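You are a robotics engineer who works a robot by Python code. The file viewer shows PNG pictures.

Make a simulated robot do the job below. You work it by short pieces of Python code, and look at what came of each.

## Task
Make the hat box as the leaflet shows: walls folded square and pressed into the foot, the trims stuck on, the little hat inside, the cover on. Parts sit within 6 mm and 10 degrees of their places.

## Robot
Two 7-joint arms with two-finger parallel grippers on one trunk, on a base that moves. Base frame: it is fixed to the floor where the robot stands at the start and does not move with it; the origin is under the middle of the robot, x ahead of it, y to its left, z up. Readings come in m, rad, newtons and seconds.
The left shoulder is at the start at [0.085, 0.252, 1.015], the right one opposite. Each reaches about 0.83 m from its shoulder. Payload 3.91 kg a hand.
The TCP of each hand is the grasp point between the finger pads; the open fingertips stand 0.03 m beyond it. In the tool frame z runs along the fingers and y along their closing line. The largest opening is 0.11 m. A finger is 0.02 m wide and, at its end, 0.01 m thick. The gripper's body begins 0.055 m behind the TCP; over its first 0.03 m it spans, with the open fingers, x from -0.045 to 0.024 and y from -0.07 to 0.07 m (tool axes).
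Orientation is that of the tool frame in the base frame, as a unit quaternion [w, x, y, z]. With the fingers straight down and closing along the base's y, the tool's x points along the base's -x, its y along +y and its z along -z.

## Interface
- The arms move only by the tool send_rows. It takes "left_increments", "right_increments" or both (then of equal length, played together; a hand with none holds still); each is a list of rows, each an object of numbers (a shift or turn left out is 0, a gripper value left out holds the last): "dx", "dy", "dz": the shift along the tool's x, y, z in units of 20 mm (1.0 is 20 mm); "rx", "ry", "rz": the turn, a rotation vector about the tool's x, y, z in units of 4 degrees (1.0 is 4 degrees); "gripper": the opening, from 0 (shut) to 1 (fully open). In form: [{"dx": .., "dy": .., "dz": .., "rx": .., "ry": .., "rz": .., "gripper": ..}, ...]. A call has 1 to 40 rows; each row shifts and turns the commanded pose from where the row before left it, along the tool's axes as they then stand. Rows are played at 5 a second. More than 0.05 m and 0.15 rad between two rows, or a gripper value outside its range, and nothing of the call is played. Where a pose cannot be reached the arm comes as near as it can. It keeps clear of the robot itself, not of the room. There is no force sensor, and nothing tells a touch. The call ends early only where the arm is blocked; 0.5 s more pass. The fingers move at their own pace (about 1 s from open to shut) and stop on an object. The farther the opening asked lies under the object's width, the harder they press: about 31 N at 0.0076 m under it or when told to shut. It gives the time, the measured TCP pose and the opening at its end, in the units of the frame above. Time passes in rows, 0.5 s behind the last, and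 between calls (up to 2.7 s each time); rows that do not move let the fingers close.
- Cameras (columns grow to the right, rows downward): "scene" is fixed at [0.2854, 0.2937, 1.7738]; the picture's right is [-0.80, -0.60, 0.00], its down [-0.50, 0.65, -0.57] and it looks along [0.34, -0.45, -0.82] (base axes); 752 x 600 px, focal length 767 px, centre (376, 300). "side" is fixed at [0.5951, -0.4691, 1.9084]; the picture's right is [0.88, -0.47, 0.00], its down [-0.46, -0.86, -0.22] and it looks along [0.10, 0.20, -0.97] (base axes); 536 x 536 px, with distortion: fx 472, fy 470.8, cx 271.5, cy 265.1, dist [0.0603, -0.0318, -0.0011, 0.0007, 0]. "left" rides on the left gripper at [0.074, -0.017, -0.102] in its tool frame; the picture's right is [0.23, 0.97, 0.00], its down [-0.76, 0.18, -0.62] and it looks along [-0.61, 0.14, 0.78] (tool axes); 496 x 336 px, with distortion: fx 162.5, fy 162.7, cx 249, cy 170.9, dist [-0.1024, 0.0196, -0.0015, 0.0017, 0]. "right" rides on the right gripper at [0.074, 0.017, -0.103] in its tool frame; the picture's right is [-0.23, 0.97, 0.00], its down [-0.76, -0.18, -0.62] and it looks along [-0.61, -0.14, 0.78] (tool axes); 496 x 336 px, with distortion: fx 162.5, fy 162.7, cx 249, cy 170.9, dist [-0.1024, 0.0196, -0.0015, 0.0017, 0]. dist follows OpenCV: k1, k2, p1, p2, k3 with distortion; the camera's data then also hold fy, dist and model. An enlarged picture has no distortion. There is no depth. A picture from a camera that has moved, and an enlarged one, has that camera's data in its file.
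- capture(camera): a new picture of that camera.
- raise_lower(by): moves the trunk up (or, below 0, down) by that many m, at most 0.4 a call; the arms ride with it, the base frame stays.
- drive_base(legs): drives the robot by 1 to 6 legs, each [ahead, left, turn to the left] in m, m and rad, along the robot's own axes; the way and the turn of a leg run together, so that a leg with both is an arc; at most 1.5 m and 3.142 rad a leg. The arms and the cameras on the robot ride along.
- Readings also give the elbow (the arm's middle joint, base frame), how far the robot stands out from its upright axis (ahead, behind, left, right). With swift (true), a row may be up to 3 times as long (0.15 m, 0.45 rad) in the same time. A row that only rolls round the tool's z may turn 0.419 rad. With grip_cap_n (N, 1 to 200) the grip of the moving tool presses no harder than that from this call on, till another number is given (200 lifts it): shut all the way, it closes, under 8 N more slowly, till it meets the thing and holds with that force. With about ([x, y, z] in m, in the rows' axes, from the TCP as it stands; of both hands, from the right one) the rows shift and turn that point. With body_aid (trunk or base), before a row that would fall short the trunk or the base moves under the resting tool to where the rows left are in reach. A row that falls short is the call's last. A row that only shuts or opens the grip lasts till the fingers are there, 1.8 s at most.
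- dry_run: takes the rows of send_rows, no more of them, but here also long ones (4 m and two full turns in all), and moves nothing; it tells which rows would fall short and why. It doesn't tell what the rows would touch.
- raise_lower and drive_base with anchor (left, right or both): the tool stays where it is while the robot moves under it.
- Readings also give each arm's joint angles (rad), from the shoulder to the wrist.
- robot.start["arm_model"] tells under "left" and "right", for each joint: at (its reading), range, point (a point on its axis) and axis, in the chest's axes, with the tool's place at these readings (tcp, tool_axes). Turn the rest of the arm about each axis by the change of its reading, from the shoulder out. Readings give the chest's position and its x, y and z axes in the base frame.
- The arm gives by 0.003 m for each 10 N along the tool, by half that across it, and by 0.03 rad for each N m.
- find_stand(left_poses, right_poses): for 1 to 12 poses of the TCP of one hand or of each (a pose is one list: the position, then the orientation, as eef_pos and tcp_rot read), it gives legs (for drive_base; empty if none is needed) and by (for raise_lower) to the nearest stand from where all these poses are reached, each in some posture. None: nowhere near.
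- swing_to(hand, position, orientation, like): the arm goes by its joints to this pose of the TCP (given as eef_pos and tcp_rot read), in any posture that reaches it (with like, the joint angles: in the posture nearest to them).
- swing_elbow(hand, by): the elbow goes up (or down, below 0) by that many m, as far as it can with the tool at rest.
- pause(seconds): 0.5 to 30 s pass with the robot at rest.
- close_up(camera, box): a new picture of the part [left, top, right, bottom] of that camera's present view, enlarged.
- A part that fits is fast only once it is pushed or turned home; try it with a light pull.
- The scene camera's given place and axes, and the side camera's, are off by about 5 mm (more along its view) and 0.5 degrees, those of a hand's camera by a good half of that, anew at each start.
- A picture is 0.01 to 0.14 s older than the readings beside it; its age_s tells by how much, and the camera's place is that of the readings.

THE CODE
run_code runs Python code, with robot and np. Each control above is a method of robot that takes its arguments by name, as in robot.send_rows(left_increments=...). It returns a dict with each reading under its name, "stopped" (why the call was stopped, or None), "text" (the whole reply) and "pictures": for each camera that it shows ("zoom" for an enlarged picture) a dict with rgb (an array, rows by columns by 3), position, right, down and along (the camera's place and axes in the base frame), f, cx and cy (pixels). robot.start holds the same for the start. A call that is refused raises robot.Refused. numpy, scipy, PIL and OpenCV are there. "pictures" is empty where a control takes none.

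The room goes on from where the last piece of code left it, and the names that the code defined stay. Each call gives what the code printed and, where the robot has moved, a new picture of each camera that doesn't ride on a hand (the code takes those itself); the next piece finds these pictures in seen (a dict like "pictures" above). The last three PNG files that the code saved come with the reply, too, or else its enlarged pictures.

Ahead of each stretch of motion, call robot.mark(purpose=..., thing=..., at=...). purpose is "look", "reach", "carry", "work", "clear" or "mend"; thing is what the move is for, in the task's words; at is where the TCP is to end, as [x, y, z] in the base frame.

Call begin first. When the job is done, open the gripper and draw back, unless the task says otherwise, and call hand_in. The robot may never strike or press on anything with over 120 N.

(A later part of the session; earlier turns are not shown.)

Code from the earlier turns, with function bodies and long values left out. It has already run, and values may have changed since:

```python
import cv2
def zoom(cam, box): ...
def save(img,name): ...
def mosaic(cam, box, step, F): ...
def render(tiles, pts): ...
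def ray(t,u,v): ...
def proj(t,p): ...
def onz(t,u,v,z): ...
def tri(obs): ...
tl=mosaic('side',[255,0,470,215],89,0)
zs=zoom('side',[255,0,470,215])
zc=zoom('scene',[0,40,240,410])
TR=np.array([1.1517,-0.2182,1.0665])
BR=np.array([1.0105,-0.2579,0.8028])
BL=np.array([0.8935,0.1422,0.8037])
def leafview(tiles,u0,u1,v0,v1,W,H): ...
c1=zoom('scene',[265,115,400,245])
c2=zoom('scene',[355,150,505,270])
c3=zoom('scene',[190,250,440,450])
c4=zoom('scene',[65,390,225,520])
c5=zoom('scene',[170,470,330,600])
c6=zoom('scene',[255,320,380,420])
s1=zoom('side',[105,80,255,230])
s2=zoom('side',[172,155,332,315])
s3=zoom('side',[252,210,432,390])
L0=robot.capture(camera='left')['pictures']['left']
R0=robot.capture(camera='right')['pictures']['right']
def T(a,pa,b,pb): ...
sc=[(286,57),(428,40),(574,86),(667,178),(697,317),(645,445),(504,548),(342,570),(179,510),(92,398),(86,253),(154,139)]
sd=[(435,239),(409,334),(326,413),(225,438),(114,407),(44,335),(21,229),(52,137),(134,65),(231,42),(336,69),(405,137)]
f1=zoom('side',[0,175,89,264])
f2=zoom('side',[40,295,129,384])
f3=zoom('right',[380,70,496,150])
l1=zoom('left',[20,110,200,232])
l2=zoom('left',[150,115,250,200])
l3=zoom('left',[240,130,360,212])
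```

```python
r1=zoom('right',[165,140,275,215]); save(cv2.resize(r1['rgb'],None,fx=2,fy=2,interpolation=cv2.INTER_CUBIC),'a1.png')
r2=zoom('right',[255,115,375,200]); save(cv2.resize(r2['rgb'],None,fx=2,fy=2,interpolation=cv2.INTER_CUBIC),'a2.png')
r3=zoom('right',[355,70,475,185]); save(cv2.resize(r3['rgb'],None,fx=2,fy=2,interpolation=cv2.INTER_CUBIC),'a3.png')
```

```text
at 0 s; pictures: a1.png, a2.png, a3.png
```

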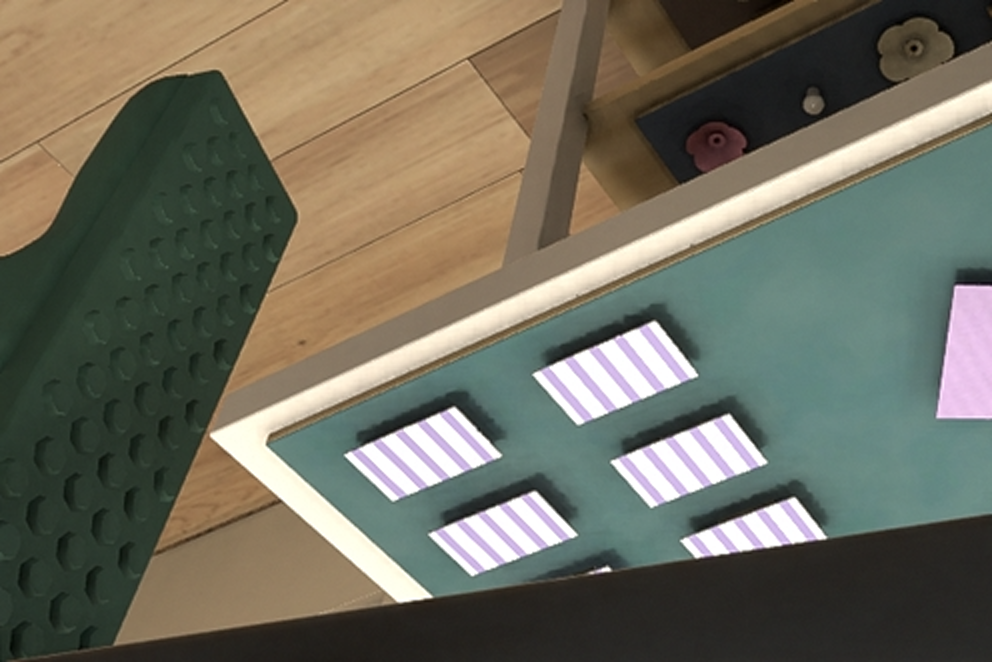

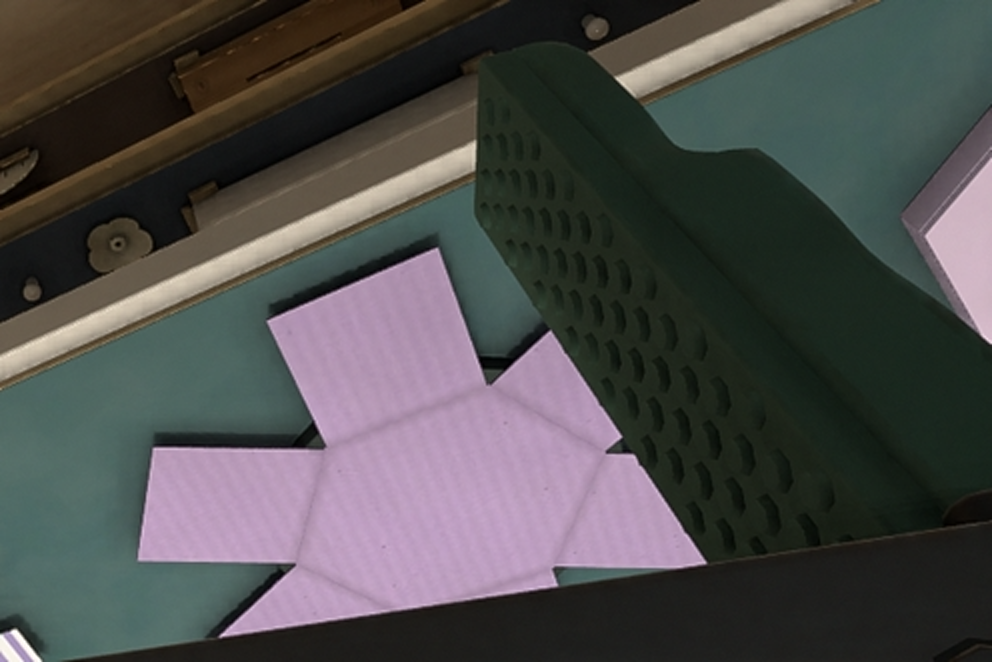

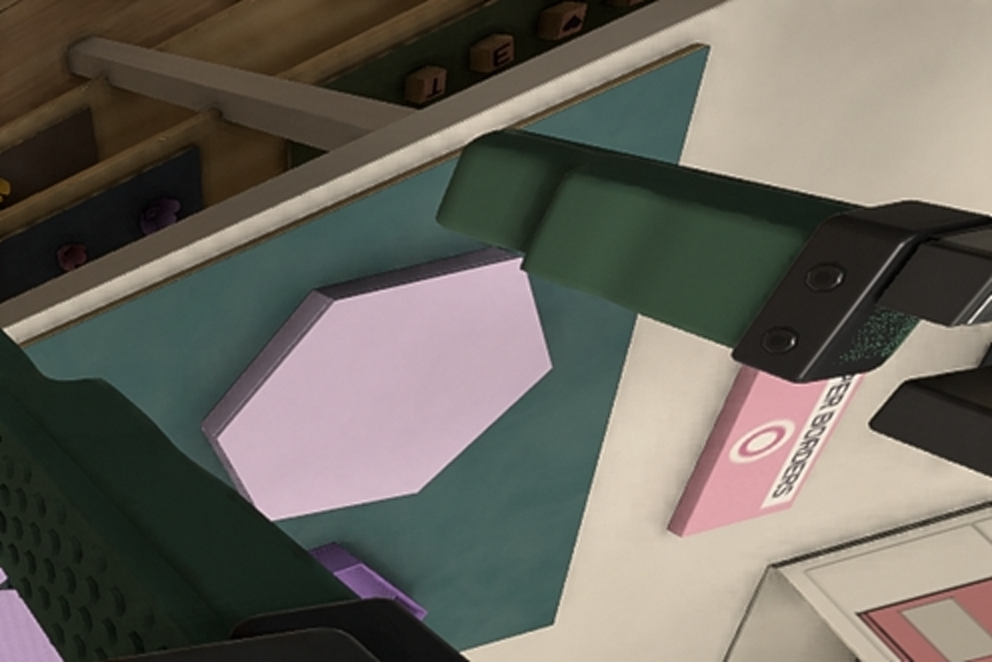

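```python
from scipy.spatial.transform import Rotation as Rot
from scipy.optimize import least_squares
def q2R(q): return Rot.from_quat([q[1],q[2],q[3],q[0]]).as_matrix()
def R2q(R):
    x,y,z,w=Rot.from_matrix(R).as_quat(); return [float(w),float(x),float(y),float(z)]
def camR(t):
    M=np.stack([t['right'],t['down'],t['along']],1); U,_,Vt=np.linalg.svd(M); return U@Vt
for t in tl+[zs,s1,s2,s3,f1,f2]: t['cam']='side'
for t in [zc,c1,c2,c3,c4,c5,c6]: t['cam']='scene'
for t in [l1,l2,l3]: t['cam']='left'
for t in [r1,r2,r3,f3]: t['cam']='right'
def zoom(cam, box):
    t=robot.close_up(camera=cam, box=[int(b) for b in box])['pictures']['zoom']; t['cam']=cam; return t
def sub(t,u,v,win=4):
    g=cv2.cvtColor(np.asarray(t['rgb']),cv2.COLOR_RGB2GRAY)
    p=np.array([[[u,v]]],np.float32)
    try: cv2.cornerSubPix(g,p,(win,win),(-1,-1),(3,40,0.01))
    except Exception: return u,v
    if np.hypot(p[0,0,0]-u,p[0,0,1]-v)>2.0: return u,v
    return float(p[0,0,0]),float(p[0,0,1])
OBS=[]
def ob(t,d,s=1,refine=True):
    for k,(u,v) in d.items():
        u=(u+.5)/s-.5; v=(v+.5)/s-.5
        if refine: u,v=sub(t,u,v)
        OBS.append((t,k,u,v))
ob(c3,{f'b{i}':p for i,p in enumerate(sc) if i!=6}); ob(s2,{f'b{i}':p for i,p in enumerate(sd)})
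ob(r2,dict(b4=(268,321),b5=(438,248),b3=(153,447),b2=(139,561)),2); ob(l2,dict(b6=(591,406),b7=(717,532)),2)
ob(s1,dict(k0=(273,270),k1=(210,366),k2=(217,175),k3=(98,176),k4=(33,271),k5=(86,367)))
ob(c5,dict(k0=(299,49),k1=(594,73),k2=(95,291),k3=(192,583)))
ob(l3,dict(k1=(81,394),k5=(245,251),k0=(149,541),k2=(347,567),k3=(512,457)),2)
ob(r3,dict(k1=(215,439),k5=(330,299),k2=(416,492),k3=(552,366)),2)
def tr(i,order,pts): return {f't{i}{o}':p for o,p in zip(order,pts)}
for i,p in {2:[(143,287),(240,314),(176,447),(77,417)],1:[(315,337),(415,366),(354,499),(253,470)],0:[(491,388),(592,417),(537,554),(433,523)],5:[(248,82),(341,108),(283,230),(187,202)],4:[(413,128),(509,154),(454,278),(357,250)],3:[(583,175),(680,202),(629,328),(529,299)]}.items(): ob(c2,tr(i,'abcd',p))
for i,p in {2:[(164,230),(219,285),(189,314),(135,260)],1:[(110,283),(165,339),(134,369),(80,314)],0:[(55,337),(110,393),(78,424),(24,368)],5:[(257,321),(313,377),(283,408),(226,352)],4:[(203,376),(259,433),(228,464),(172,407)],3:[(148,431),(203,489),(172,521),(116,463)]}.items(): ob(s3,tr(i,'dabc',p))
for i,p in {3:[(163,281),(266,276),(313,325),(216,329)],0:[(334,274),(439,269),(479,320),(379,323)],4:[(254,361),(351,357),(390,398),(298,402)]}.items(): ob(l1,tr(i,'bcda',p),2)
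for i,p in {3:[(344,454),(455,407),(502,455),(393,501)],0:[(532,373),(654,320),(698,374),(578,425)],4:[(429,534),(536,490),(578,534),(473,575)],1:[(611,461),(728,413),(767,462),(652,507)]}.items(): ob(r1,tr(i,'bcda',p),2)
ob(c4,{f'f{i}':p for i,p in enumerate([(228,88),(500,49),(644,242),(506,496),(208,541),(73,326)])},refine=False)
ob(s1,{f'f{i}':p for i,p in enumerate([(507,112),(477,213),(363,238),(286,165),(320,65),(430,40)])},refine=False)
CAMS=['scene','side','left','right']
CAL={c:np.zeros(6) for c in CAMS}
def fix(t,cal=None):
    c=(cal or CAL)[t['cam']]; R=camR(t)
    R2=R@Rot.from_rotvec(c[3:]).as_matrix()
    o=dict(t); o['position']=np.array(t['position'])+R@c[:3]; o['right'],o['down'],o['along']=R2.T
    return o
PTS={}
EXTRA=[]
def bundle(verbose=True):
    from scipy.sparse import lil_matrix
    names=sorted({o[1] for o in OBS}); idx={n:i for i,n in enumerate(names)}
    P0=np.array([PTS[n] if n in PTS else tri([(fix(t),u,v) for t,k,u,v in OBS if k==n])[0] for n in names])
    pics={}
    for t,k,u,v in OBS: pics.setdefault(id(t),(t,[],[]));pics[id(t)][1].append(idx[k]);pics[id(t)][2].append((u,v))
    groups=[[idx[n] for n in names if n[0]==g] for g in 'btkf']
    def res(x):
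        cal={c:x[6*i:6*i+6] for i,c in enumerate(CAMS)}; P=x[24:].reshape(-1,3); r=[]
        for t,ii,uv in pics.values():
            r.append(((proj(fix(t,cal),P[ii])-np.array(uv))/0.8).ravel())
        for c in CAMS:
            s=1 if c in('scene','side') else .55
            r.append(cal[c]/(s*np.array([.004,.004,.007,.007,.007,.007])))
        for g in groups: r.append((P[g,2]-P[g,2].mean())/0.0004)
        for e in EXTRA: r.append(e(cal))
        return np.concatenate(r)
    s=least_squares(res,np.r_[np.concatenate([CAL[c] for c in CAMS]),P0.ravel()],loss='soft_l1',x_scale=0.001)
    for i,c in enumerate(CAMS): CAL[c]=s.x[6*i:6*i+6]
    for n in names: PTS[n]=s.x[24:].reshape(-1,3)[idx[n]]
    cov=np.linalg.inv(s.jac.T@s.jac); sd_=np.sqrt(np.diag(cov))
    if verbose:
        print('rms',np.sqrt(np.mean(s.fun**2)))
        for i,c in enumerate(CAMS): print(c,CAL[c],sd_[6*i:6*i+6])
        print('pt sd',sd_[24:27])
bundle()
for n in PTS: print(n,PTS[n])
```

```text
rms 0.3902463343230956
scene [ 0.0069  0.0018  0.001  -0.      0.0008  0.0001] [0.0037 0.0026 0.0045 0.0021 0.0024 0.0024]
side [ 0.0007  0.0007 -0.0023  0.0031  0.0018  0.0045] [0.0035 0.003  0.0047 0.0029 0.0032 0.0027]
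left [ 0.0012 -0.     -0.0016  0.0001  0.0001 -0.0009] [0.002  0.0018 0.0034 0.003  0.0024 0.0022]
right [ 0.0001  0.0013  0.007  -0.0001 -0.0028 -0.0002] [0.0018 0.002  0.0034 0.0028 0.0027 0.0022]
pt sd [0.0046 0.0023 0.0045]
b0 [ 0.8263 -0.1992  0.8198]
b1 [ 0.7749 -0.2522  0.8198]
b10 [ 0.826  -0.0492  0.8198]
b11 [ 0.8462 -0.12    0.8198]
b2 [ 0.6967 -0.2745  0.8199]
b3 [ 0.6252 -0.2566  0.8199]
b4 [ 0.5667 -0.1999  0.8199]
b5 [ 0.5464 -0.129   0.8198]
b6 [ 0.5661 -0.05    0.8198]
b7 [0.6176 0.003  0.8197]
b8 [0.6958 0.0254 0.8198]
b9 [0.7674 0.0075 0.8198]
f0 [0.8495 0.1282 0.8309]
f1 [0.7951 0.0706 0.8306]
f2 [0.7171 0.0896 0.8311]
f3 [0.6945 0.1664 0.8307]
f4 [0.75   0.2244 0.8309]
f5 [0.8278 0.2052 0.8308]
k0 [0.6518 0.1027 0.8245]
k1 [0.5815 0.0585 0.8247]
k2 [0.6484 0.1861 0.8249]
k3 [0.5749 0.2248 0.8248]
k4 [0.5043 0.1807 0.8247]
k5 [0.5077 0.0974 0.8247]
t0a [ 0.6642 -0.4255  0.8218]
t0b [ 0.6313 -0.435   0.8217]
t0c [ 0.6148 -0.3771  0.8216]
t0d [ 0.6478 -0.3676  0.8217]
t1a [ 0.722  -0.409   0.8217]
t1b [ 0.6891 -0.4185  0.8216]
t1c [ 0.6726 -0.3606  0.8216]
t1d [ 0.7056 -0.3511  0.8217]
t2a [ 0.7798 -0.3926  0.8216]
t2b [ 0.7469 -0.4019  0.8216]
t2c [ 0.7304 -0.3439  0.8216]
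t2d [ 0.7635 -0.3347  0.8216]
t3a [ 0.6917 -0.5218  0.8217]
t3b [ 0.6588 -0.5313  0.8216]
t3c [ 0.6422 -0.4734  0.8215]
t3d [ 0.6752 -0.464   0.8217]
t4a [ 0.7495 -0.5054  0.8217]
t4b [ 0.7165 -0.5148  0.8216]
t4c [ 0.7    -0.4568  0.8215]
t4d [ 0.733  -0.4474  0.8216]
t5a [ 0.8073 -0.4889  0.8216]
t5b [ 0.7744 -0.4982  0.8216]
t5c [ 0.7578 -0.4402  0.8215]
t5d [ 0.7908 -0.4309  0.8216]
at 0 s; pictures: none, as the robot has not moved
```

```python
from scipy.ndimage import map_coordinates, gaussian_filter
def sample(t,uv):
    im=t.setdefault('_f',gaussian_filter(np.asarray(t['rgb']).astype(np.float32),(0.7,0.7,0)))
    return np.stack([map_coordinates(im[...,c],[uv[...,1],uv[...,0]],order=1,mode='nearest') for c in range(3)],-1)
def edge_pts(t,P,N,rng):
    # P,N: points and search directions in 3D -> pixel edge points
    tf=fix(t); s=np.linspace(-rng,rng,61); out=[]; h,w=t['rgb'].shape[:2]
    for p,n in zip(P,N):
        uv=proj(tf,p+s[:,None]*n)
        if uv.min()<1 or uv[:,0].max()>w-2 or uv[:,1].max()>h-2: out.append(None); continue
        g=np.linalg.norm(np.gradient(sample(t,uv),axis=0),axis=1); i=g.argmax()
        if i<2 or i>58: out.append(None); continue
        m=g>0.7*g[i]; m&=np.abs(np.arange(61)-i)<8
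        out.append((uv[m]*g[m,None]).sum(0)/g[m].sum())
    return out
def fit_circle(pics,c,r,rng=0.004,fixz=False,it=3):
    c=np.array(c,float)
    for k in range(it):
        a=np.linspace(0,2*np.pi,90,endpoint=False); N=np.stack([np.cos(a),np.sin(a),0*a],1)
        E=[(fix(t),e) for t in pics for e in edge_pts(t,c+r*N,N,rng if k==0 else rng/2) if e is not None]
        O=np.array([t['position'] for t,e in E]); D=np.array([ray(t,*e) for t,e in E])
        def res(x):
            z=c[2] if fixz else x[3]
            p=O+D*((z-O[:,2])/D[:,2])[:,None]; return np.hypot(p[:,0]-x[0],p[:,1]-x[1])-x[2]
        s=least_squares(res,[c[0],c[1],r,c[2]],loss='cauchy',f_scale=0.0003,x_scale=0.001)
        c=np.array([s.x[0],s.x[1],c[2] if fixz else s.x[3]]); r=s.x[2]
    return c,r,np.median(np.abs(s.fun)),len(E)
c7=zoom('scene',[215,160,340,260]); c8=zoom('scene',[165,240,290,340])
s4=zoom('side',[315,205,404,294]); s5=zoom('side',[345,240,434,329]); s6=zoom('side',[260,145,349,234])
def T(a,pa,b,pb):
    p,res=tri([(fix(a),*pa),(fix(b),*pb)]); print(p,np.round(res[0]*2000,1)); return p
g=T(c1,(125,432),s3,(303,87)); w=T(c1,(272,181),s3,(427,205)); d=T(c1,(454,446),s3,(235,215)); ro=T(c1,(557,223),s3,(332,302))
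print('green',fit_circle([c7,s4],[g[0],g[1],0.821],0.053,0.008))
print('white',fit_circle([c1,s5],[w[0],w[1],0.821],0.057,0.008))
print('doily',fit_circle([c1,s4],[d[0],d[1],0.823],0.028,0.004))
print('mat'); T(c2,(742,161),r1,(134.5,221.5)); T(l3,(365.5,51),r3,(354,23))
print('cover bottom'); T(l3,(121,112),r3,(158,144))
print('foot bottom'); T(c4,(660,277),s1,(479,227)); T(c4,(525,527),s1,(368,252)); 
print('foot floor'); T(c4,(249,126),s1,(501,121)); T(c4,(509,89),s1,(476,213))
save(c8['rgb'],'a1.png'); save(s6['rgb'],'a2.png'); save(s5['rgb'],'a3.png')
```

```text
[ 0.9182 -0.2862  0.82  ] 2.3
[ 0.9568 -0.4158  0.8185] 0.4
[ 0.818  -0.3508  0.822 ] 0.2
[ 0.8456 -0.4469  0.839 ] 0.5
green (array([ 0.9193, -0.2852,  0.8209]), np.float64(0.05616841519547562), np.float64(6.427210136809164e-05), 180)
white (array([ 0.9566, -0.4155,  0.8205]), np.float64(0.06024308396742137), np.float64(6.586158566151967e-05), 179)
doily (array([ 0.818 , -0.3505,  0.822 ]), np.float64(0.02984392624190907), np.float64(0.00037648185634418796), 160)
mat
[ 0.6566 -0.5698  0.8093] 1.1
[0.4281 0.2353 0.8082] 0.3
cover bottom
[0.5063 0.0973 0.8115] 0.5
foot bottom
[0.7772 0.0854 0.7457] 63.1
[0.7351 0.1502 0.6983] 11.9
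foot floor
[0.8446 0.131  0.8174] 2.6
[0.7946 0.0759 0.8153] 5.9
at 0 s; pictures: a1.png, a2.png, a3.png
```

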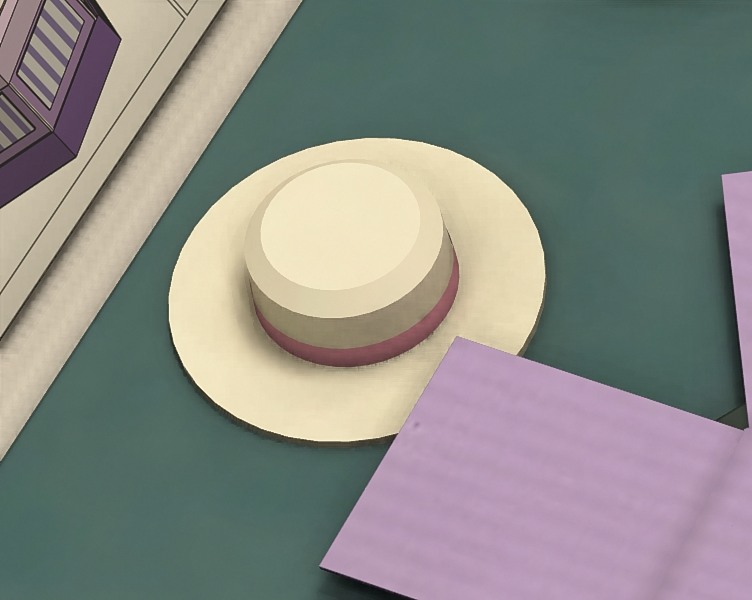

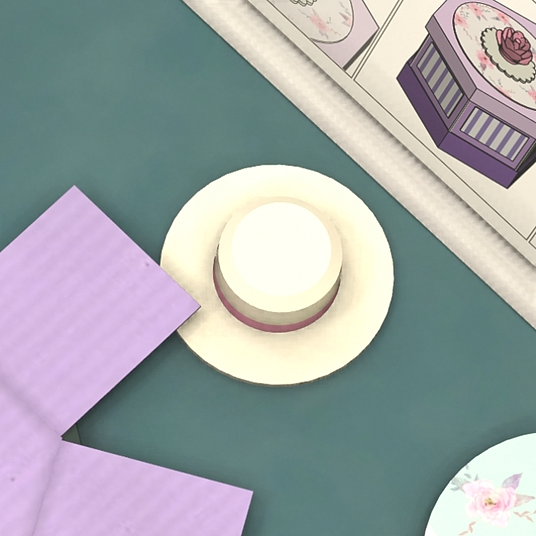

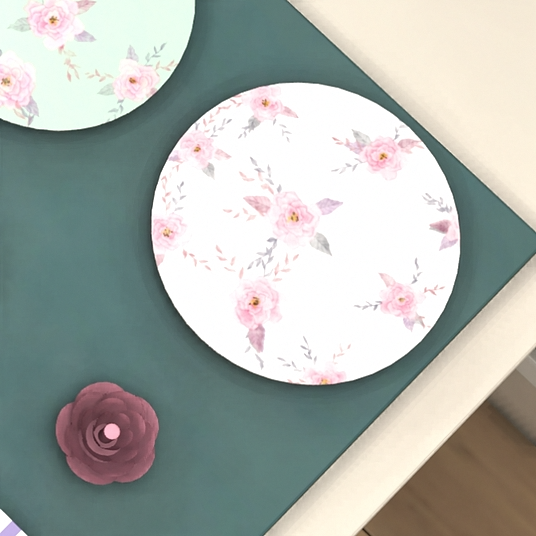

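```python
print('hat top',fit_circle([c8,s6],T(c8,(340,226),s6,(281,248)),0.0185,0.003))
print('hat brim',fit_circle([c8,s6],T(c8,(357,288),s6,(277,274)),0.046,0.004))
B=np.array([PTS[f'b{i}'] for i in range(12)]); BC=B.mean(0); print('blank',BC)
for i in range(6):
    m=(B[2*i]+B[2*i+1])/2-BC; print(np.linalg.norm(m[:2]),np.degrees(np.arctan2(m[1],m[0])),np.linalg.norm(B[2*i]-B[2*i+1]))
for u,v in [(74,191),(258,406),(577,364),(694,109)]:
    p=onz(fix(c6),u,v,BC[2])-BC; print('inner corner',np.linalg.norm(p),np.degrees(np.arctan2(p[1],p[0])))
for nm in 'fk':
    F=np.array([PTS[f'{nm}{i}'] for i in range(6)]); c=F.mean(0); d=F-c
    print(nm,c,np.linalg.norm(d,axis=1),np.degrees(np.arctan2(d[:,1],d[:,0]))%60)
save(leafview(tl,0.49,0.76,0.70,1.0,1100,900),'a1.png')
save(leafview(tl,0.25,0.52,0.40,0.70,1100,900),'a2.png')
c9=zoom('scene',[275,370,305,394]); save(c9['rgb'],'a3.png')
```

```text
[ 0.8825 -0.1199  0.8367] 0.4
hat top (array([ 0.8824, -0.12  ,  0.8369]), np.float64(0.02004405907612618), np.float64(5.3105743616105663e-05), 180)
[ 0.8828 -0.1201  0.8094] 0.3
hat brim (array([ 0.8824, -0.12  ,  0.8107]), np.float64(0.04810708585972044), np.float64(6.607140501168132e-05), 178)
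blank [ 0.6963 -0.1245  0.8198]
0.14530394534195396 -44.10507002839085 0.07381545567895015
0.14534893726796028 -104.06727411126974 0.07372341723935716
0.1453034706437359 -164.07200398130718 0.07373631730467367
0.14532247885513527 135.93258080160717 0.07388752506982661
0.14535691454561492 75.93915997878624 0.07374784766016136
0.1454055920244885 15.934538344381409 0.07363282405413599
inner corner 0.07514954342156029 46.27741067718623
inner corner 0.07514950627836454 106.42182993887258
inner corner 0.07598092945642554 165.96836252945786
inner corner 0.0756952228686892 -134.31669498898225
f [0.7723 0.1474 0.8308] [0.0795 0.0801 0.0799 0.0801 0.0802 0.0801] [46.0299 46.5178 46.3266 46.2957 46.1941 46.1582]
k [0.5781 0.1417 0.8247] [0.0833 0.0833 0.0831 0.0832 0.0835 0.0832] [32.1062 32.3617 32.2651 32.2098 32.1362 32.1907]
at 0 s; pictures: a1.png, a2.png, a3.png
```

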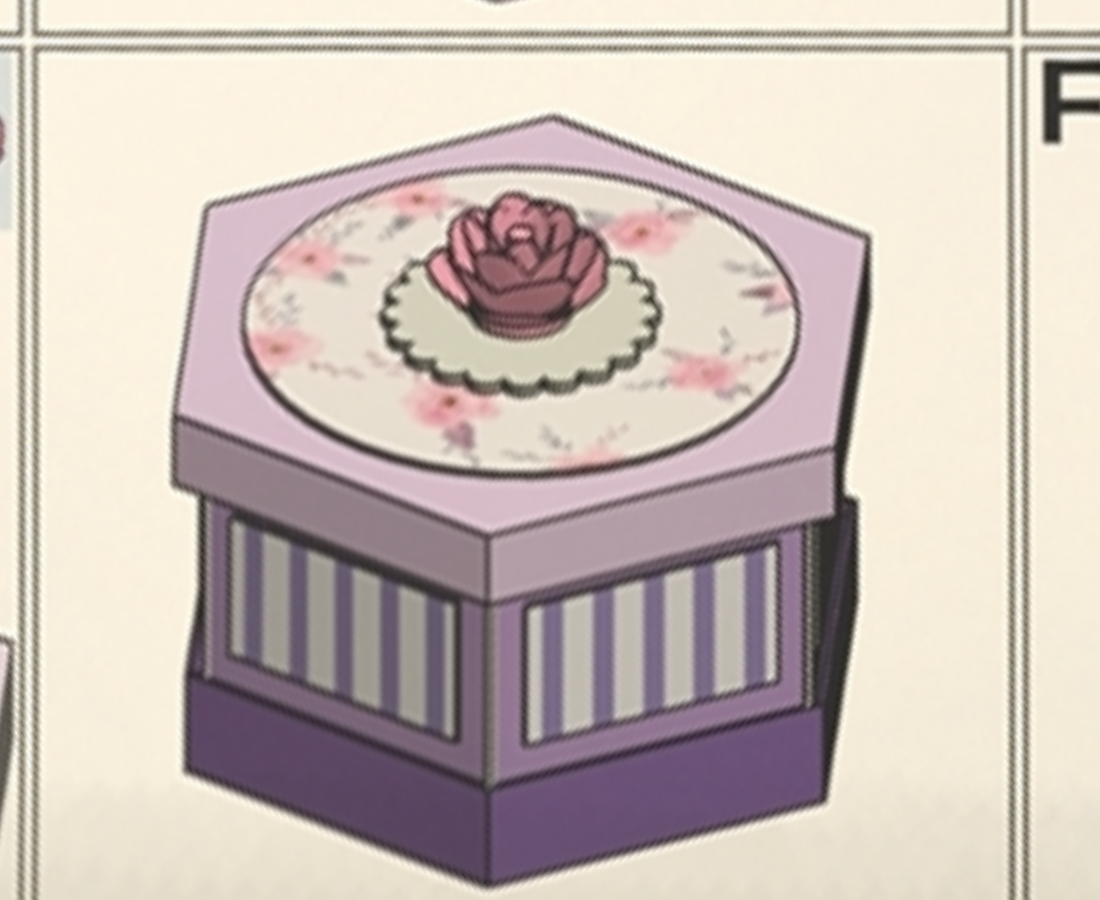

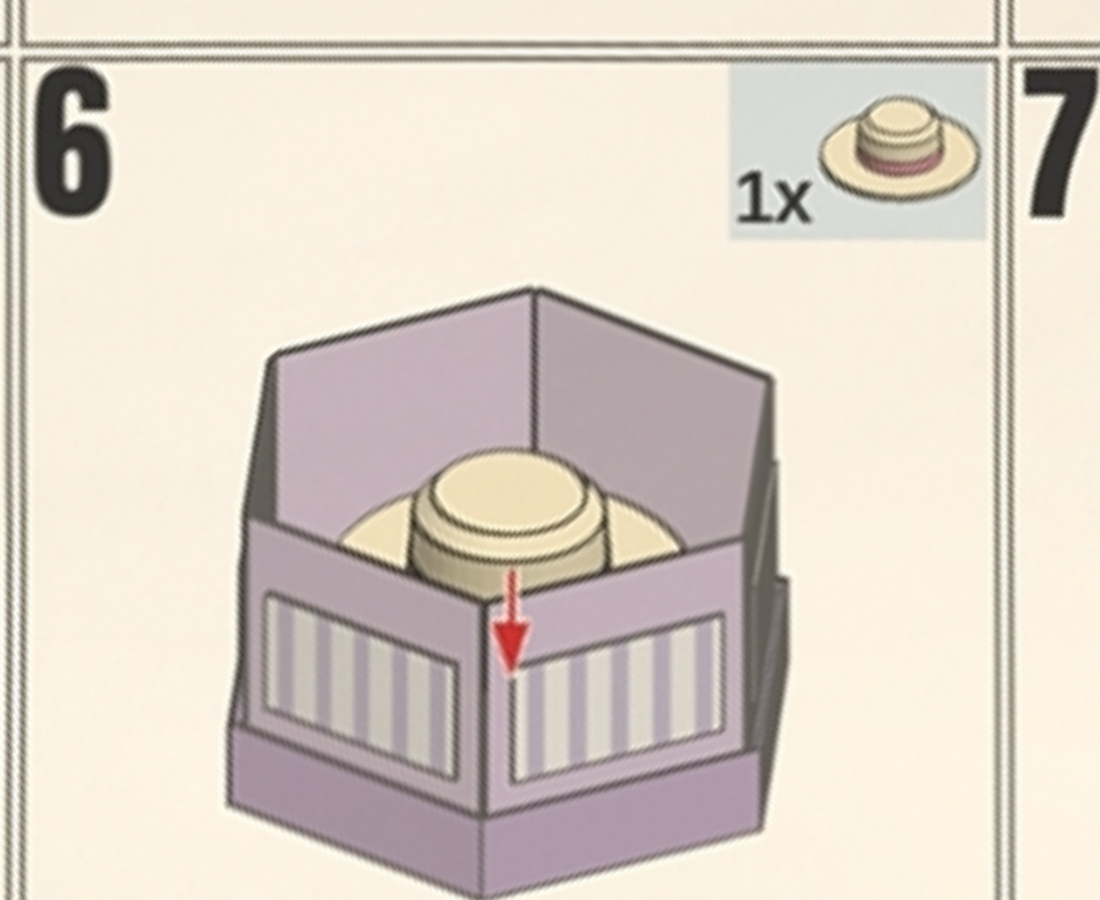

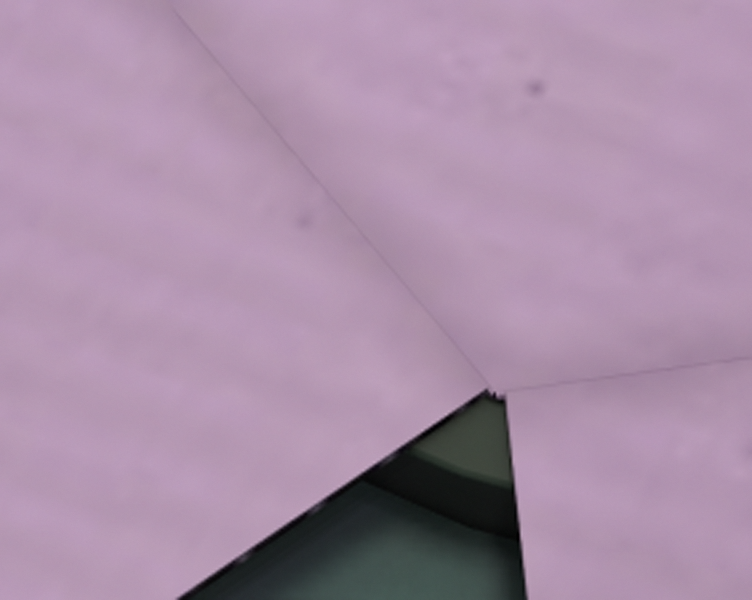

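```python
TH=np.radians(15.93); U=np.array([np.cos(TH),np.sin(TH),0]); V=np.array([-np.sin(TH),np.cos(TH),0]); Z=np.array([0,0,1.])
def W(u,v,z): return u*U+v*V+z*Z
def uvz(p): p=np.asarray(p); return np.array([p@U,p@V,p[2]])
def hd(deg): a=np.radians(deg); return np.cos(a)*U+np.sin(a)*V
def RV(ax,deg): return Rot.from_rotvec(np.asarray(ax,float)/np.linalg.norm(ax)*np.radians(deg)).as_matrix()
def down(yaw):  # fingers down; the camera sits on the side opposite to table-heading yaw
    return np.stack([-hd(yaw),hd(yaw+90),-Z],1)
def lean(R,towards,deg): # wrist leans towards table-heading 'towards'
    return RV(np.cross(Z,hd(towards)),deg)@R
AM=robot.start['arm_model']
def rv(a,t):
    K=np.array([[0,-a[2],a[1]],[a[2],0,-a[0]],[-a[1],a[0],0]]); return np.eye(3)+np.sin(t)*K+(1-np.cos(t))*K@K
ARM={}
for h in AM:
    m=AM[h]; ax=np.array(m['axis']); ax/=np.linalg.norm(ax,axis=1)[:,None]
    R0=np.array(m['tool_axes']).T; Uu,_,Vt=np.linalg.svd(R0)
    ARM[h]=dict(at=np.array(m['at']),ax=ax,pt=np.array(m['point']),tcp=np.array(m['tcp']),R=Uu@Vt,lim=np.array(m['range']))
def fk(h,q,chest):
    m=ARM[h]; R=chest[1].copy(); p=chest[0].copy(); A=[];P=[]
    for i in range(7):
        A.append(R@m['ax'][i]); P.append(R@m['pt'][i]+p)
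        Ri=rv(m['ax'][i],q[i]-m['at'][i]); p=p+R@(m['pt'][i]-Ri@m['pt'][i]); R=R@Ri
    t=R@m['tcp']+p; A=np.array(A);P=np.array(P)
    return t,R@m['R'],np.vstack([np.cross(A,t-P).T,A.T]),P
def ik(h,p,R,q,chest,it=60,center=0.15):
    m=ARM[h]; lo,hi=m['lim'].T; q=np.array(q,float); mid=(lo+hi)/2
    for k in range(it):
        t,Rt,J,P=fk(h,q,chest); e=np.r_[p-t,Rot.from_matrix(R@Rt.T).as_rotvec()*0.3]; J=J.copy(); J[3:]*=0.3
        Jp=J.T@np.linalg.inv(J@J.T+1e-4*np.eye(6))
        g=np.where(q-lo<0.5,0.5-(q-lo),0)-np.where(hi-q<0.5,0.5-(hi-q),0)
        dq=Jp@e+(np.eye(7)-Jp@J)@g*(center if k<it-8 else 0)
        dq*=min(1,0.3/max(1e-9,np.abs(dq).max())); q=np.clip(q+dq,lo,hi)
    t,Rt,J,P=fk(h,q,chest)
    return q,np.linalg.norm(p-t)+0.3*np.linalg.norm(Rot.from_matrix(R@Rt.T).as_rotvec()),np.minimum(q-lo,hi-q).min(),P
ST=robot.start
def chest_now(s=None):
    s=s or ST; M=np.array(s['chest axes']).T; Uu,_,Vt=np.linalg.svd(M); return np.array(s['chest position']),Uu@Vt
ch0=chest_now()
for h in ARM:
    t,R,J,P=fk(h,ST[h+'_joint angles'],ch0); print(t,R2q(R)); print(np.linalg.norm(P[3]-P[1]),np.linalg.norm(P[5]-P[3]),np.linalg.norm(t-P[5]))
for n,p in dict(blank=BC,foot=[.7723,.1474,.83],cover=[.5781,.1417,.82],hat=[.8824,-.12,.83],green=[.9193,-.2852,.82],white=[.9566,-.4155,.82],doily=[.818,-.3505,.82],rose=[.8456,-.4469,.83],m0=[.6566,-.5698,.8],m1=[.4281,.2353,.8],leafL=BL,leafR=BR,leafT=TR).items(): print(n,uvz(p))
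for i in range(6): print(i,uvz(np.mean([PTS[f't{i}{o}'] for o in 'abcd'],0)))
pose=lambda p,R:[float(x) for x in p]+R2q(R)
print(robot.find_stand(right_poses=[pose(W(.77,-.66,.85),down(0)),pose(W(.5,-.66,.85),down(0)),pose(W(.78,-.31,.85),lean(down(90),0,25))],left_poses=[pose(W(.78,-.07,.95),down(0)),pose(W(.63,-.31,.85),down(0))])['text'])
```

```text
[0.3662 0.007  1.0585] [-0.0002898621935018675, 5.9375389349890104e-05, 0.999999953274462, 7.684754765556038e-05]
0.33408313256865807 0.30861839262581137 0.19002915565775685
[ 0.3386 -0.2694  1.1478] [4.8292593482140234e-05, 0.00021369809489865863, 0.9999995959469885, -0.0008718410459240402]
0.3341506519007154 0.30863515627896354 0.19000447363288633
blank [ 0.6353 -0.3109  0.8198]
foot [ 0.7831 -0.0702  0.83  ]
cover [ 0.5948 -0.0224  0.82  ]
hat [ 0.8156 -0.3576  0.83  ]
green [ 0.8057 -0.5266  0.82  ]
white [ 0.8058 -0.6621  0.82  ]
doily [ 0.6904 -0.5616  0.82  ]
rose [ 0.6905 -0.6618  0.83  ]
m0 [ 0.475  -0.7281  0.8   ]
m1 [0.4762 0.1088 0.8   ]
leafL [ 0.8982 -0.1085  0.8037]
leafR [ 0.9009 -0.5253  0.8028]
leafT [ 1.0476 -0.5259  1.0665]
0 [ 0.5048 -0.5614  0.8217]
1 [ 0.5649 -0.5614  0.8216]
2 [ 0.6251 -0.5614  0.8216]
3 [ 0.5048 -0.6616  0.8216]
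4 [ 0.5649 -0.6615  0.8216]
5 [ 0.625  -0.6615  0.8216]
legs: [[0.3, -0.075, 0.0], [0.0, 0.0, 0.262]]
by: 0.0
at 0 s; pictures: scene, side
```

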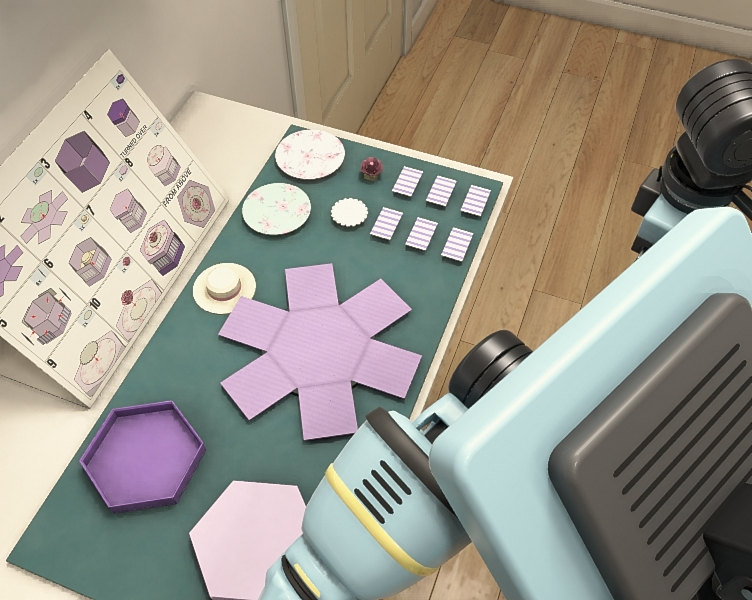

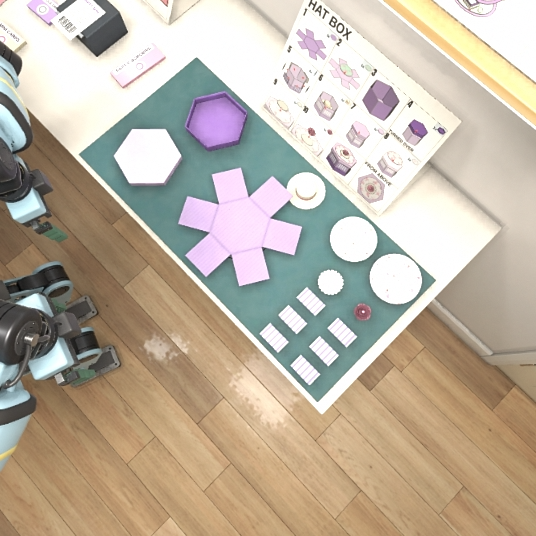

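```python
def tool(h,s=None):
    s=s or ST; return np.array(s[h+'_eef_pos']),q2R(s[h+'_tcp_rot'])
def intool(t,h,s=None):
    p,R=tool(h,s); o=dict(t); o['position']=R.T@(np.array(t['position'])-p)
    for k in('right','down','along'): o[k]=R.T@np.array(t[k])
    return o
def ony(t,u,v,y):
    d=ray(t,u,v); p=np.array(t['position']); return p+d*(y-p[1])/d[1]
for t,h,y,pts in [(l2,'left',-.055,[(415,90),(416,238)]),(l3,'left',.055,[(536,172),(469,292)]),(r1,'right',-.055,[(221,71),(298,218)]),(r2,'right',.055,[(481,58),(476,216)])]:
    for f in (lambda t:t,fix):
        tt=intool(f(t),h); print(h,y,[ony(tt,u/2-.25,v/2-.25,y) for u,v in pts])
def chest_at(u,v,head):
    Rz=RV(Z,head+np.degrees(TH)); return W(u,v,0)+Rz@(ch0[0]-np.array([-0.0049,0.0003,0])), Rz@ch0[1]
rng=np.random.default_rng(0)
def best(h,p,R,chest,n=6):
    out=[]
    for k in range(n):
        q0=np.array(ST[h+'_joint angles']) if k==0 else rng.uniform(*ARM[h]['lim'].T)
        q,e,m,P=ik(h,p,R,q0,chest,it=50)
        if e<0.002: out.append((m,q,P))
    return max(out,key=lambda o:o[0]) if out else None
def horiz(head,tilt=0):
    z=hd(head); R=np.stack([Z,np.cross(z,Z),z],1); return RV(np.cross(Z,z),tilt)@R
Cb=W(.6353,-.3109,0)
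def tipP(p,R): return p-0.03*R[:,2],R
tests={'green':('right',*tipP(W(.78,-.527,.82),down(0))),'white':('right',*tipP(W(.77,-.66,.82),down(0))),'hat':('right',*tipP(W(.816,-.358,.82),down(0))),
 't0':('right',*tipP(W(.505,-.56,.82),down(180))),'t3':('right',*tipP(W(.505,-.66,.82),down(180))),'t5':('right',*tipP(W(.625,-.66,.82),down(180))),
 'h0':('right',*tipP(Cb-.068*hd(0)+.86*Z,horiz(0,5))),'h30':('right',*tipP(Cb-.068*hd(30)+.86*Z,horiz(30,5))),'h60':('right',*tipP(Cb-.068*hd(60)+.86*Z,horiz(60,5))),
 'foot':('left',*tipP(W(.783,-.07,.84),down(0)))}
for a in (0,60,120,180): tests[f'Lf{a}']=('left',*tipP(Cb+.145*hd(a)+.81*Z,lean(down(a-90),a,25)))
for a in (0,-60,-120,180): tests[f'Rf{a}']=('right',*tipP(Cb+.145*hd(a)+.81*Z,lean(down(a+90),a,25)))
for u in (0.15,0.21):
    ch=chest_at(u,-.33,0); print('stand',u)
    for k,(h,p,R) in tests.items():
        b=best(h,p,R,ch); print('  ',k,None if b is None else (round(b[0],2),b[1].round(2),uvz(b[2][3]).round(2)))
```

```text
left -0.055 [array([ 0.0098, -0.055 ,  0.028 ]), array([-0.0095, -0.055 ,  0.028 ])]
left -0.055 [array([ 0.0095, -0.055 ,  0.0298]), array([-0.0103, -0.055 ,  0.0298])]
left 0.055 [array([0.0097, 0.055 , 0.0275]), array([-0.0095,  0.055 ,  0.0282])]
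left 0.055 [array([0.0118, 0.055 , 0.0247]), array([-0.0071,  0.055 ,  0.0253])]
right -0.055 [array([ 0.0155, -0.055 ,  0.0218]), array([-0.0034, -0.055 ,  0.0213])]
right -0.055 [array([ 0.0117, -0.055 ,  0.0236]), array([-0.0068, -0.055 ,  0.0231])]
right 0.055 [array([0.0173, 0.055 , 0.0185]), array([-0.0014,  0.055 ,  0.0185])]
right 0.055 [array([0.0099, 0.055 , 0.0279]), array([-0.0096,  0.055 ,  0.028 ])]
stand 0.15
   green None
   white (np.float64(0.33), array([ 2.14,  0.79, -1.43,  1.36, -1.62,  1.68, -2.58]), array([ 0.5 , -0.8 ,  1.01]))
   hat (np.float64(0.34), array([ 2.4 , -0.06, -2.06,  0.74, -1.04,  1.41, -2.44]), array([ 0.57, -0.54,  1.07]))
   t0 (np.float64(0.04), array([ 2.53,  1.05, -1.85,  2.48, -1.44,  1.45,  1.4 ]), array([ 0.42, -0.86,  1.07]))
   t3 (np.float64(0.07), array([-0.66,  1.73,  1.35,  2.44,  1.66, -1.58, -2.12]), array([ 0.32, -0.91,  1.03]))
   t5 (np.float64(0.5), array([-0.6 ,  2.01,  1.21,  2.01, -1.45,  1.48,  0.85]), array([ 0.4 , -0.87,  1.06]))
   h0 None
   h30 None
   h60 (np.float64(0.11), array([ 0.87,  0.78, -0.64,  2.41, -2.31,  0.48,  0.02]), array([ 0.33, -0.8 ,  0.78]))
   foot (np.float64(0.37), array([ 2.27,  0.64, -1.58,  1.31, -1.52,  1.63, -2.47]), array([0.52, 0.1 , 1.04]))
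   Lf0 None
   Lf60 (np.float64(0.26), array([ 1.82,  0.57, -1.02,  1.47,  1.65, -1.75,  0.35]), array([0.52, 0.08, 0.93]))
   Lf120 (np.float64(0.07), array([ 1.85,  1.01, -1.23,  2.44, -1.79,  1.33, -1.22]), array([0.43, 0.19, 0.96]))
   Lf180 (np.float64(0.08), array([ 2.47,  0.12, -1.77,  2.43, -1.83,  1.54,  0.76]), array([ 0.56, -0.07,  1.11]))
   Rf0 None
   Rf-60 (np.float64(0.22), array([ 2.08,  0.56, -1.43,  1.46, -1.26,  1.49, -2.78]), array([ 0.54, -0.73,  0.99]))
   Rf-120 (np.float64(0.1), array([ 1.51,  0.72, -0.86,  2.42,  1.21, -1.67,  1.94]), array([ 0.46, -0.78,  0.87]))
   Rf180 (np.float64(0.2), array([ 2.48,  0.  , -1.76,  2.31,  1.34, -1.53, -2.38]), array([ 0.56, -0.55,  1.11]))
stand 0.21
   green (np.float64(0.05), array([-0.66,  2.52,  1.21,  1.63,  1.81, -1.38,  0.94]), array([ 0.58, -0.75,  1.09]))
   white (np.float64(0.47), array([ 2.35,  0.95, -1.73,  1.66,  1.66, -1.54,  0.7 ]), array([ 0.52, -0.84,  1.05]))
   hat (np.float64(0.01), array([ 1.86,  0.04, -0.92,  1.2 ,  1.  , -1.99,  0.92]), array([ 0.62, -0.57,  0.93]))
   t0 None
   t3 None
   t5 (np.float64(0.28), array([ 2.33,  1.28, -1.65,  2.24, -1.5 ,  1.59,  0.95]), array([ 0.42, -0.89,  1.03]))
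   h0 (np.float64(0.18), array([ 0.68, -0.01, -1.43,  2.33, -1.36, -1.58, -2.36]), array([ 0.33, -0.55,  0.68]))
   h30 None
   h60 None
   foot (np.float64(0.38), array([ 2.27,  0.79, -1.57,  1.62, -1.5 ,  1.63, -2.31]), array([0.55, 0.14, 1.04]))
   Lf0 (np.float64(0.2), array([ 2.24, -0.04, -1.75,  0.74,  2.05, -1.8 , -0.78]), array([ 0.63, -0.12,  1.03]))
   Lf60 (np.float64(0.34), array([ 1.9 ,  0.74, -1.21,  1.76, -1.35,  1.58, -2.66]), array([0.56, 0.13, 0.95]))
   Lf120 None
   Lf180 None
   Rf0 (np.float64(0.2), array([ 2.25, -0.21, -1.88,  0.52, -0.97,  1.81,  2.29]), array([ 0.62, -0.49,  1.03]))
   Rf-60 (np.float64(0.49), array([ 1.96,  0.66, -1.29,  1.74,  1.8 , -1.52,  0.54]), array([ 0.58, -0.76,  0.96]))
   Rf-120 None
   Rf180 (np.float64(0.1), array([ 2.18, -0.11, -1.59,  2.4 ,  1.29, -1.91, -2.24]), array([ 0.63, -0.52,  1.01]))
at 0 s; pictures: none, as the robot has not moved
```

```python
def chest_h(u,v,head,z,pitch):
    Rz=RV(Z,head+np.degrees(TH)); return W(u,v,z), Rz@RV([0,1,0],pitch)
QA=np.array([1.6,0.7,-1.0,1.7,-1.4,1.2,0.])
def ikA(h,p,R,chest,q7s=(0,),q0=QA):
    out=[]
    for q7 in q7s:
        q=q0.copy(); q[6]=q7
        q,e,m,P=ik(h,p,R,q,chest,it=50,center=0.3)
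        out.append((m if e<0.002 else -e*10,q,P))
    return max(out,key=lambda o:o[0])
tests.update({'green':('right',*tipP(W(.78,-.527,.82),down(90))),'white':('right',*tipP(W(.8,-.64,.82),down(90))),'hat':('right',*tipP(W(.816,-.358,.92),down(90))),'foot':('left',*tipP(W(.783,-.07,.9),down(-90)))})
print(list(tests))
for z in (1.1,1.17,1.24):
  for u in (0.24,0.28,0.32):
    ch=chest_h(u,-.33,0,z,20)
    print(z,u,[round(float(ikA(h,p,R,ch,(-1.8,1.8))[0]),2) for k,(h,p,R) in tests.items()])
```

```text
['green', 'white', 'hat', 't0', 't3', 't5', 'h0', 'h30', 'h60', 'foot', 'Lf0', 'Lf60', 'Lf120', 'Lf180', 'Rf0', 'Rf-60', 'Rf-120', 'Rf180']
1.1 0.24 [0.49, 0.48, 0.44, -0.06, 0.03, 0.44, 0.0, 0.08, 0.21, 0.46, -0.23, 0.16, 0.06, 0.1, -0.38, 0.23, 0.08, 0.21]
1.1 0.28 [0.47, 0.48, 0.42, -0.89, -0.64, 0.3, 0.1, 0.03, 0.11, 0.46, 0.32, 0.26, -0.51, 0.04, 0.13, 0.33, -0.32, 0.15]
1.1 0.32 [0.37, 0.48, 0.28, -1.75, -1.51, 0.16, 0.2, -0.06, 0.03, 0.45, 0.42, 0.35, -1.45, -0.04, 0.34, 0.43, -1.19, 0.1]
1.17 0.24 [0.52, 0.54, 0.46, 0.07, 0.1, 0.5, 0.2, 0.28, 0.4, 0.48, -0.35, 0.08, 0.16, 0.19, -0.5, 0.14, 0.18, 0.3]
1.17 0.28 [0.51, 0.53, 0.4, -0.32, -0.08, 0.36, 0.25, 0.24, 0.31, 0.48, 0.22, 0.17, 0.04, 0.14, -0.14, 0.24, 0.06, 0.25]
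1.17 0.32 [0.42, 0.54, 0.26, -1.08, -0.84, 0.23, 0.29, 0.21, 0.24, 0.48, 0.42, 0.27, -0.49, 0.1, 0.29, 0.34, -0.3, 0.15]
1.24 0.24 [0.64, 0.66, 0.43, 0.2, 0.23, 0.61, 0.29, 0.5, 0.63, 0.51, -0.55, -0.1, 0.3, 0.34, -0.7, 0.03, 0.32, 0.37]
1.24 0.28 [0.56, 0.66, 0.44, 0.09, 0.13, 0.47, 0.32, 0.47, 0.54, 0.51, -0.18, 0.07, 0.2, 0.29, -0.34, 0.14, 0.22, 0.31]
1.24 0.32 [0.46, 0.66, 0.3, 0.0, 0.04, 0.35, 0.35, 0.44, 0.47, 0.5, 0.34, 0.17, 0.11, 0.25, 0.15, 0.25, 0.13, 0.23]
at 0 s; pictures: none, as the robot has not moved
```

```python
def upd(r,show=True):
    global ST
    ST={**ST,**{k:v for k,v in r.items() if k not in('pictures','text')}}
    if show: print(r['text'])
    return r
robot.mark(purpose='reach',thing='green liner disc',at=[0.90,-0.29,0.85])
upd(robot.raise_lower(by=0.19));
```

```text
t: 2.9
left_eef_pos: [0.367, 0.005, 1.2479]
left_tcp_rot: [-0.002, -0.001, 1.0, 0.0]
left_grip_width: 0.11
left_joint angles: [2.126, 0.173, -1.122, 1.698, -1.246, 2.009, -1.485]
left_elbow: [0.3628, 0.2808, 1.2989]
right_eef_pos: [0.3405, -0.2704, 1.338]
right_tcp_rot: [-0.002, 0.0, 1.0, 0.0]
right_grip_width: 0.1099
right_joint angles: [0.222, 2.468, 0.653, 1.831, 2.557, -1.662, 0.67]
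right_elbow: [0.0901, -0.4426, 1.4742]
trunk travel left (down, up): [-0.465, 0.049]
robot x, y, heading: [-0.0048, 0.0003, 0.002]
stands out: [0.44, 0.28, 0.348, 0.526]
chest position: [0.023, -0.0004, 1.2149]
chest axes: [[0.9489, 0.0001, -0.3156], [0.0, 1.0, 0.0001], [0.3156, -0.0001, 0.9489]]
at 3 s; pictures: scene, side
```

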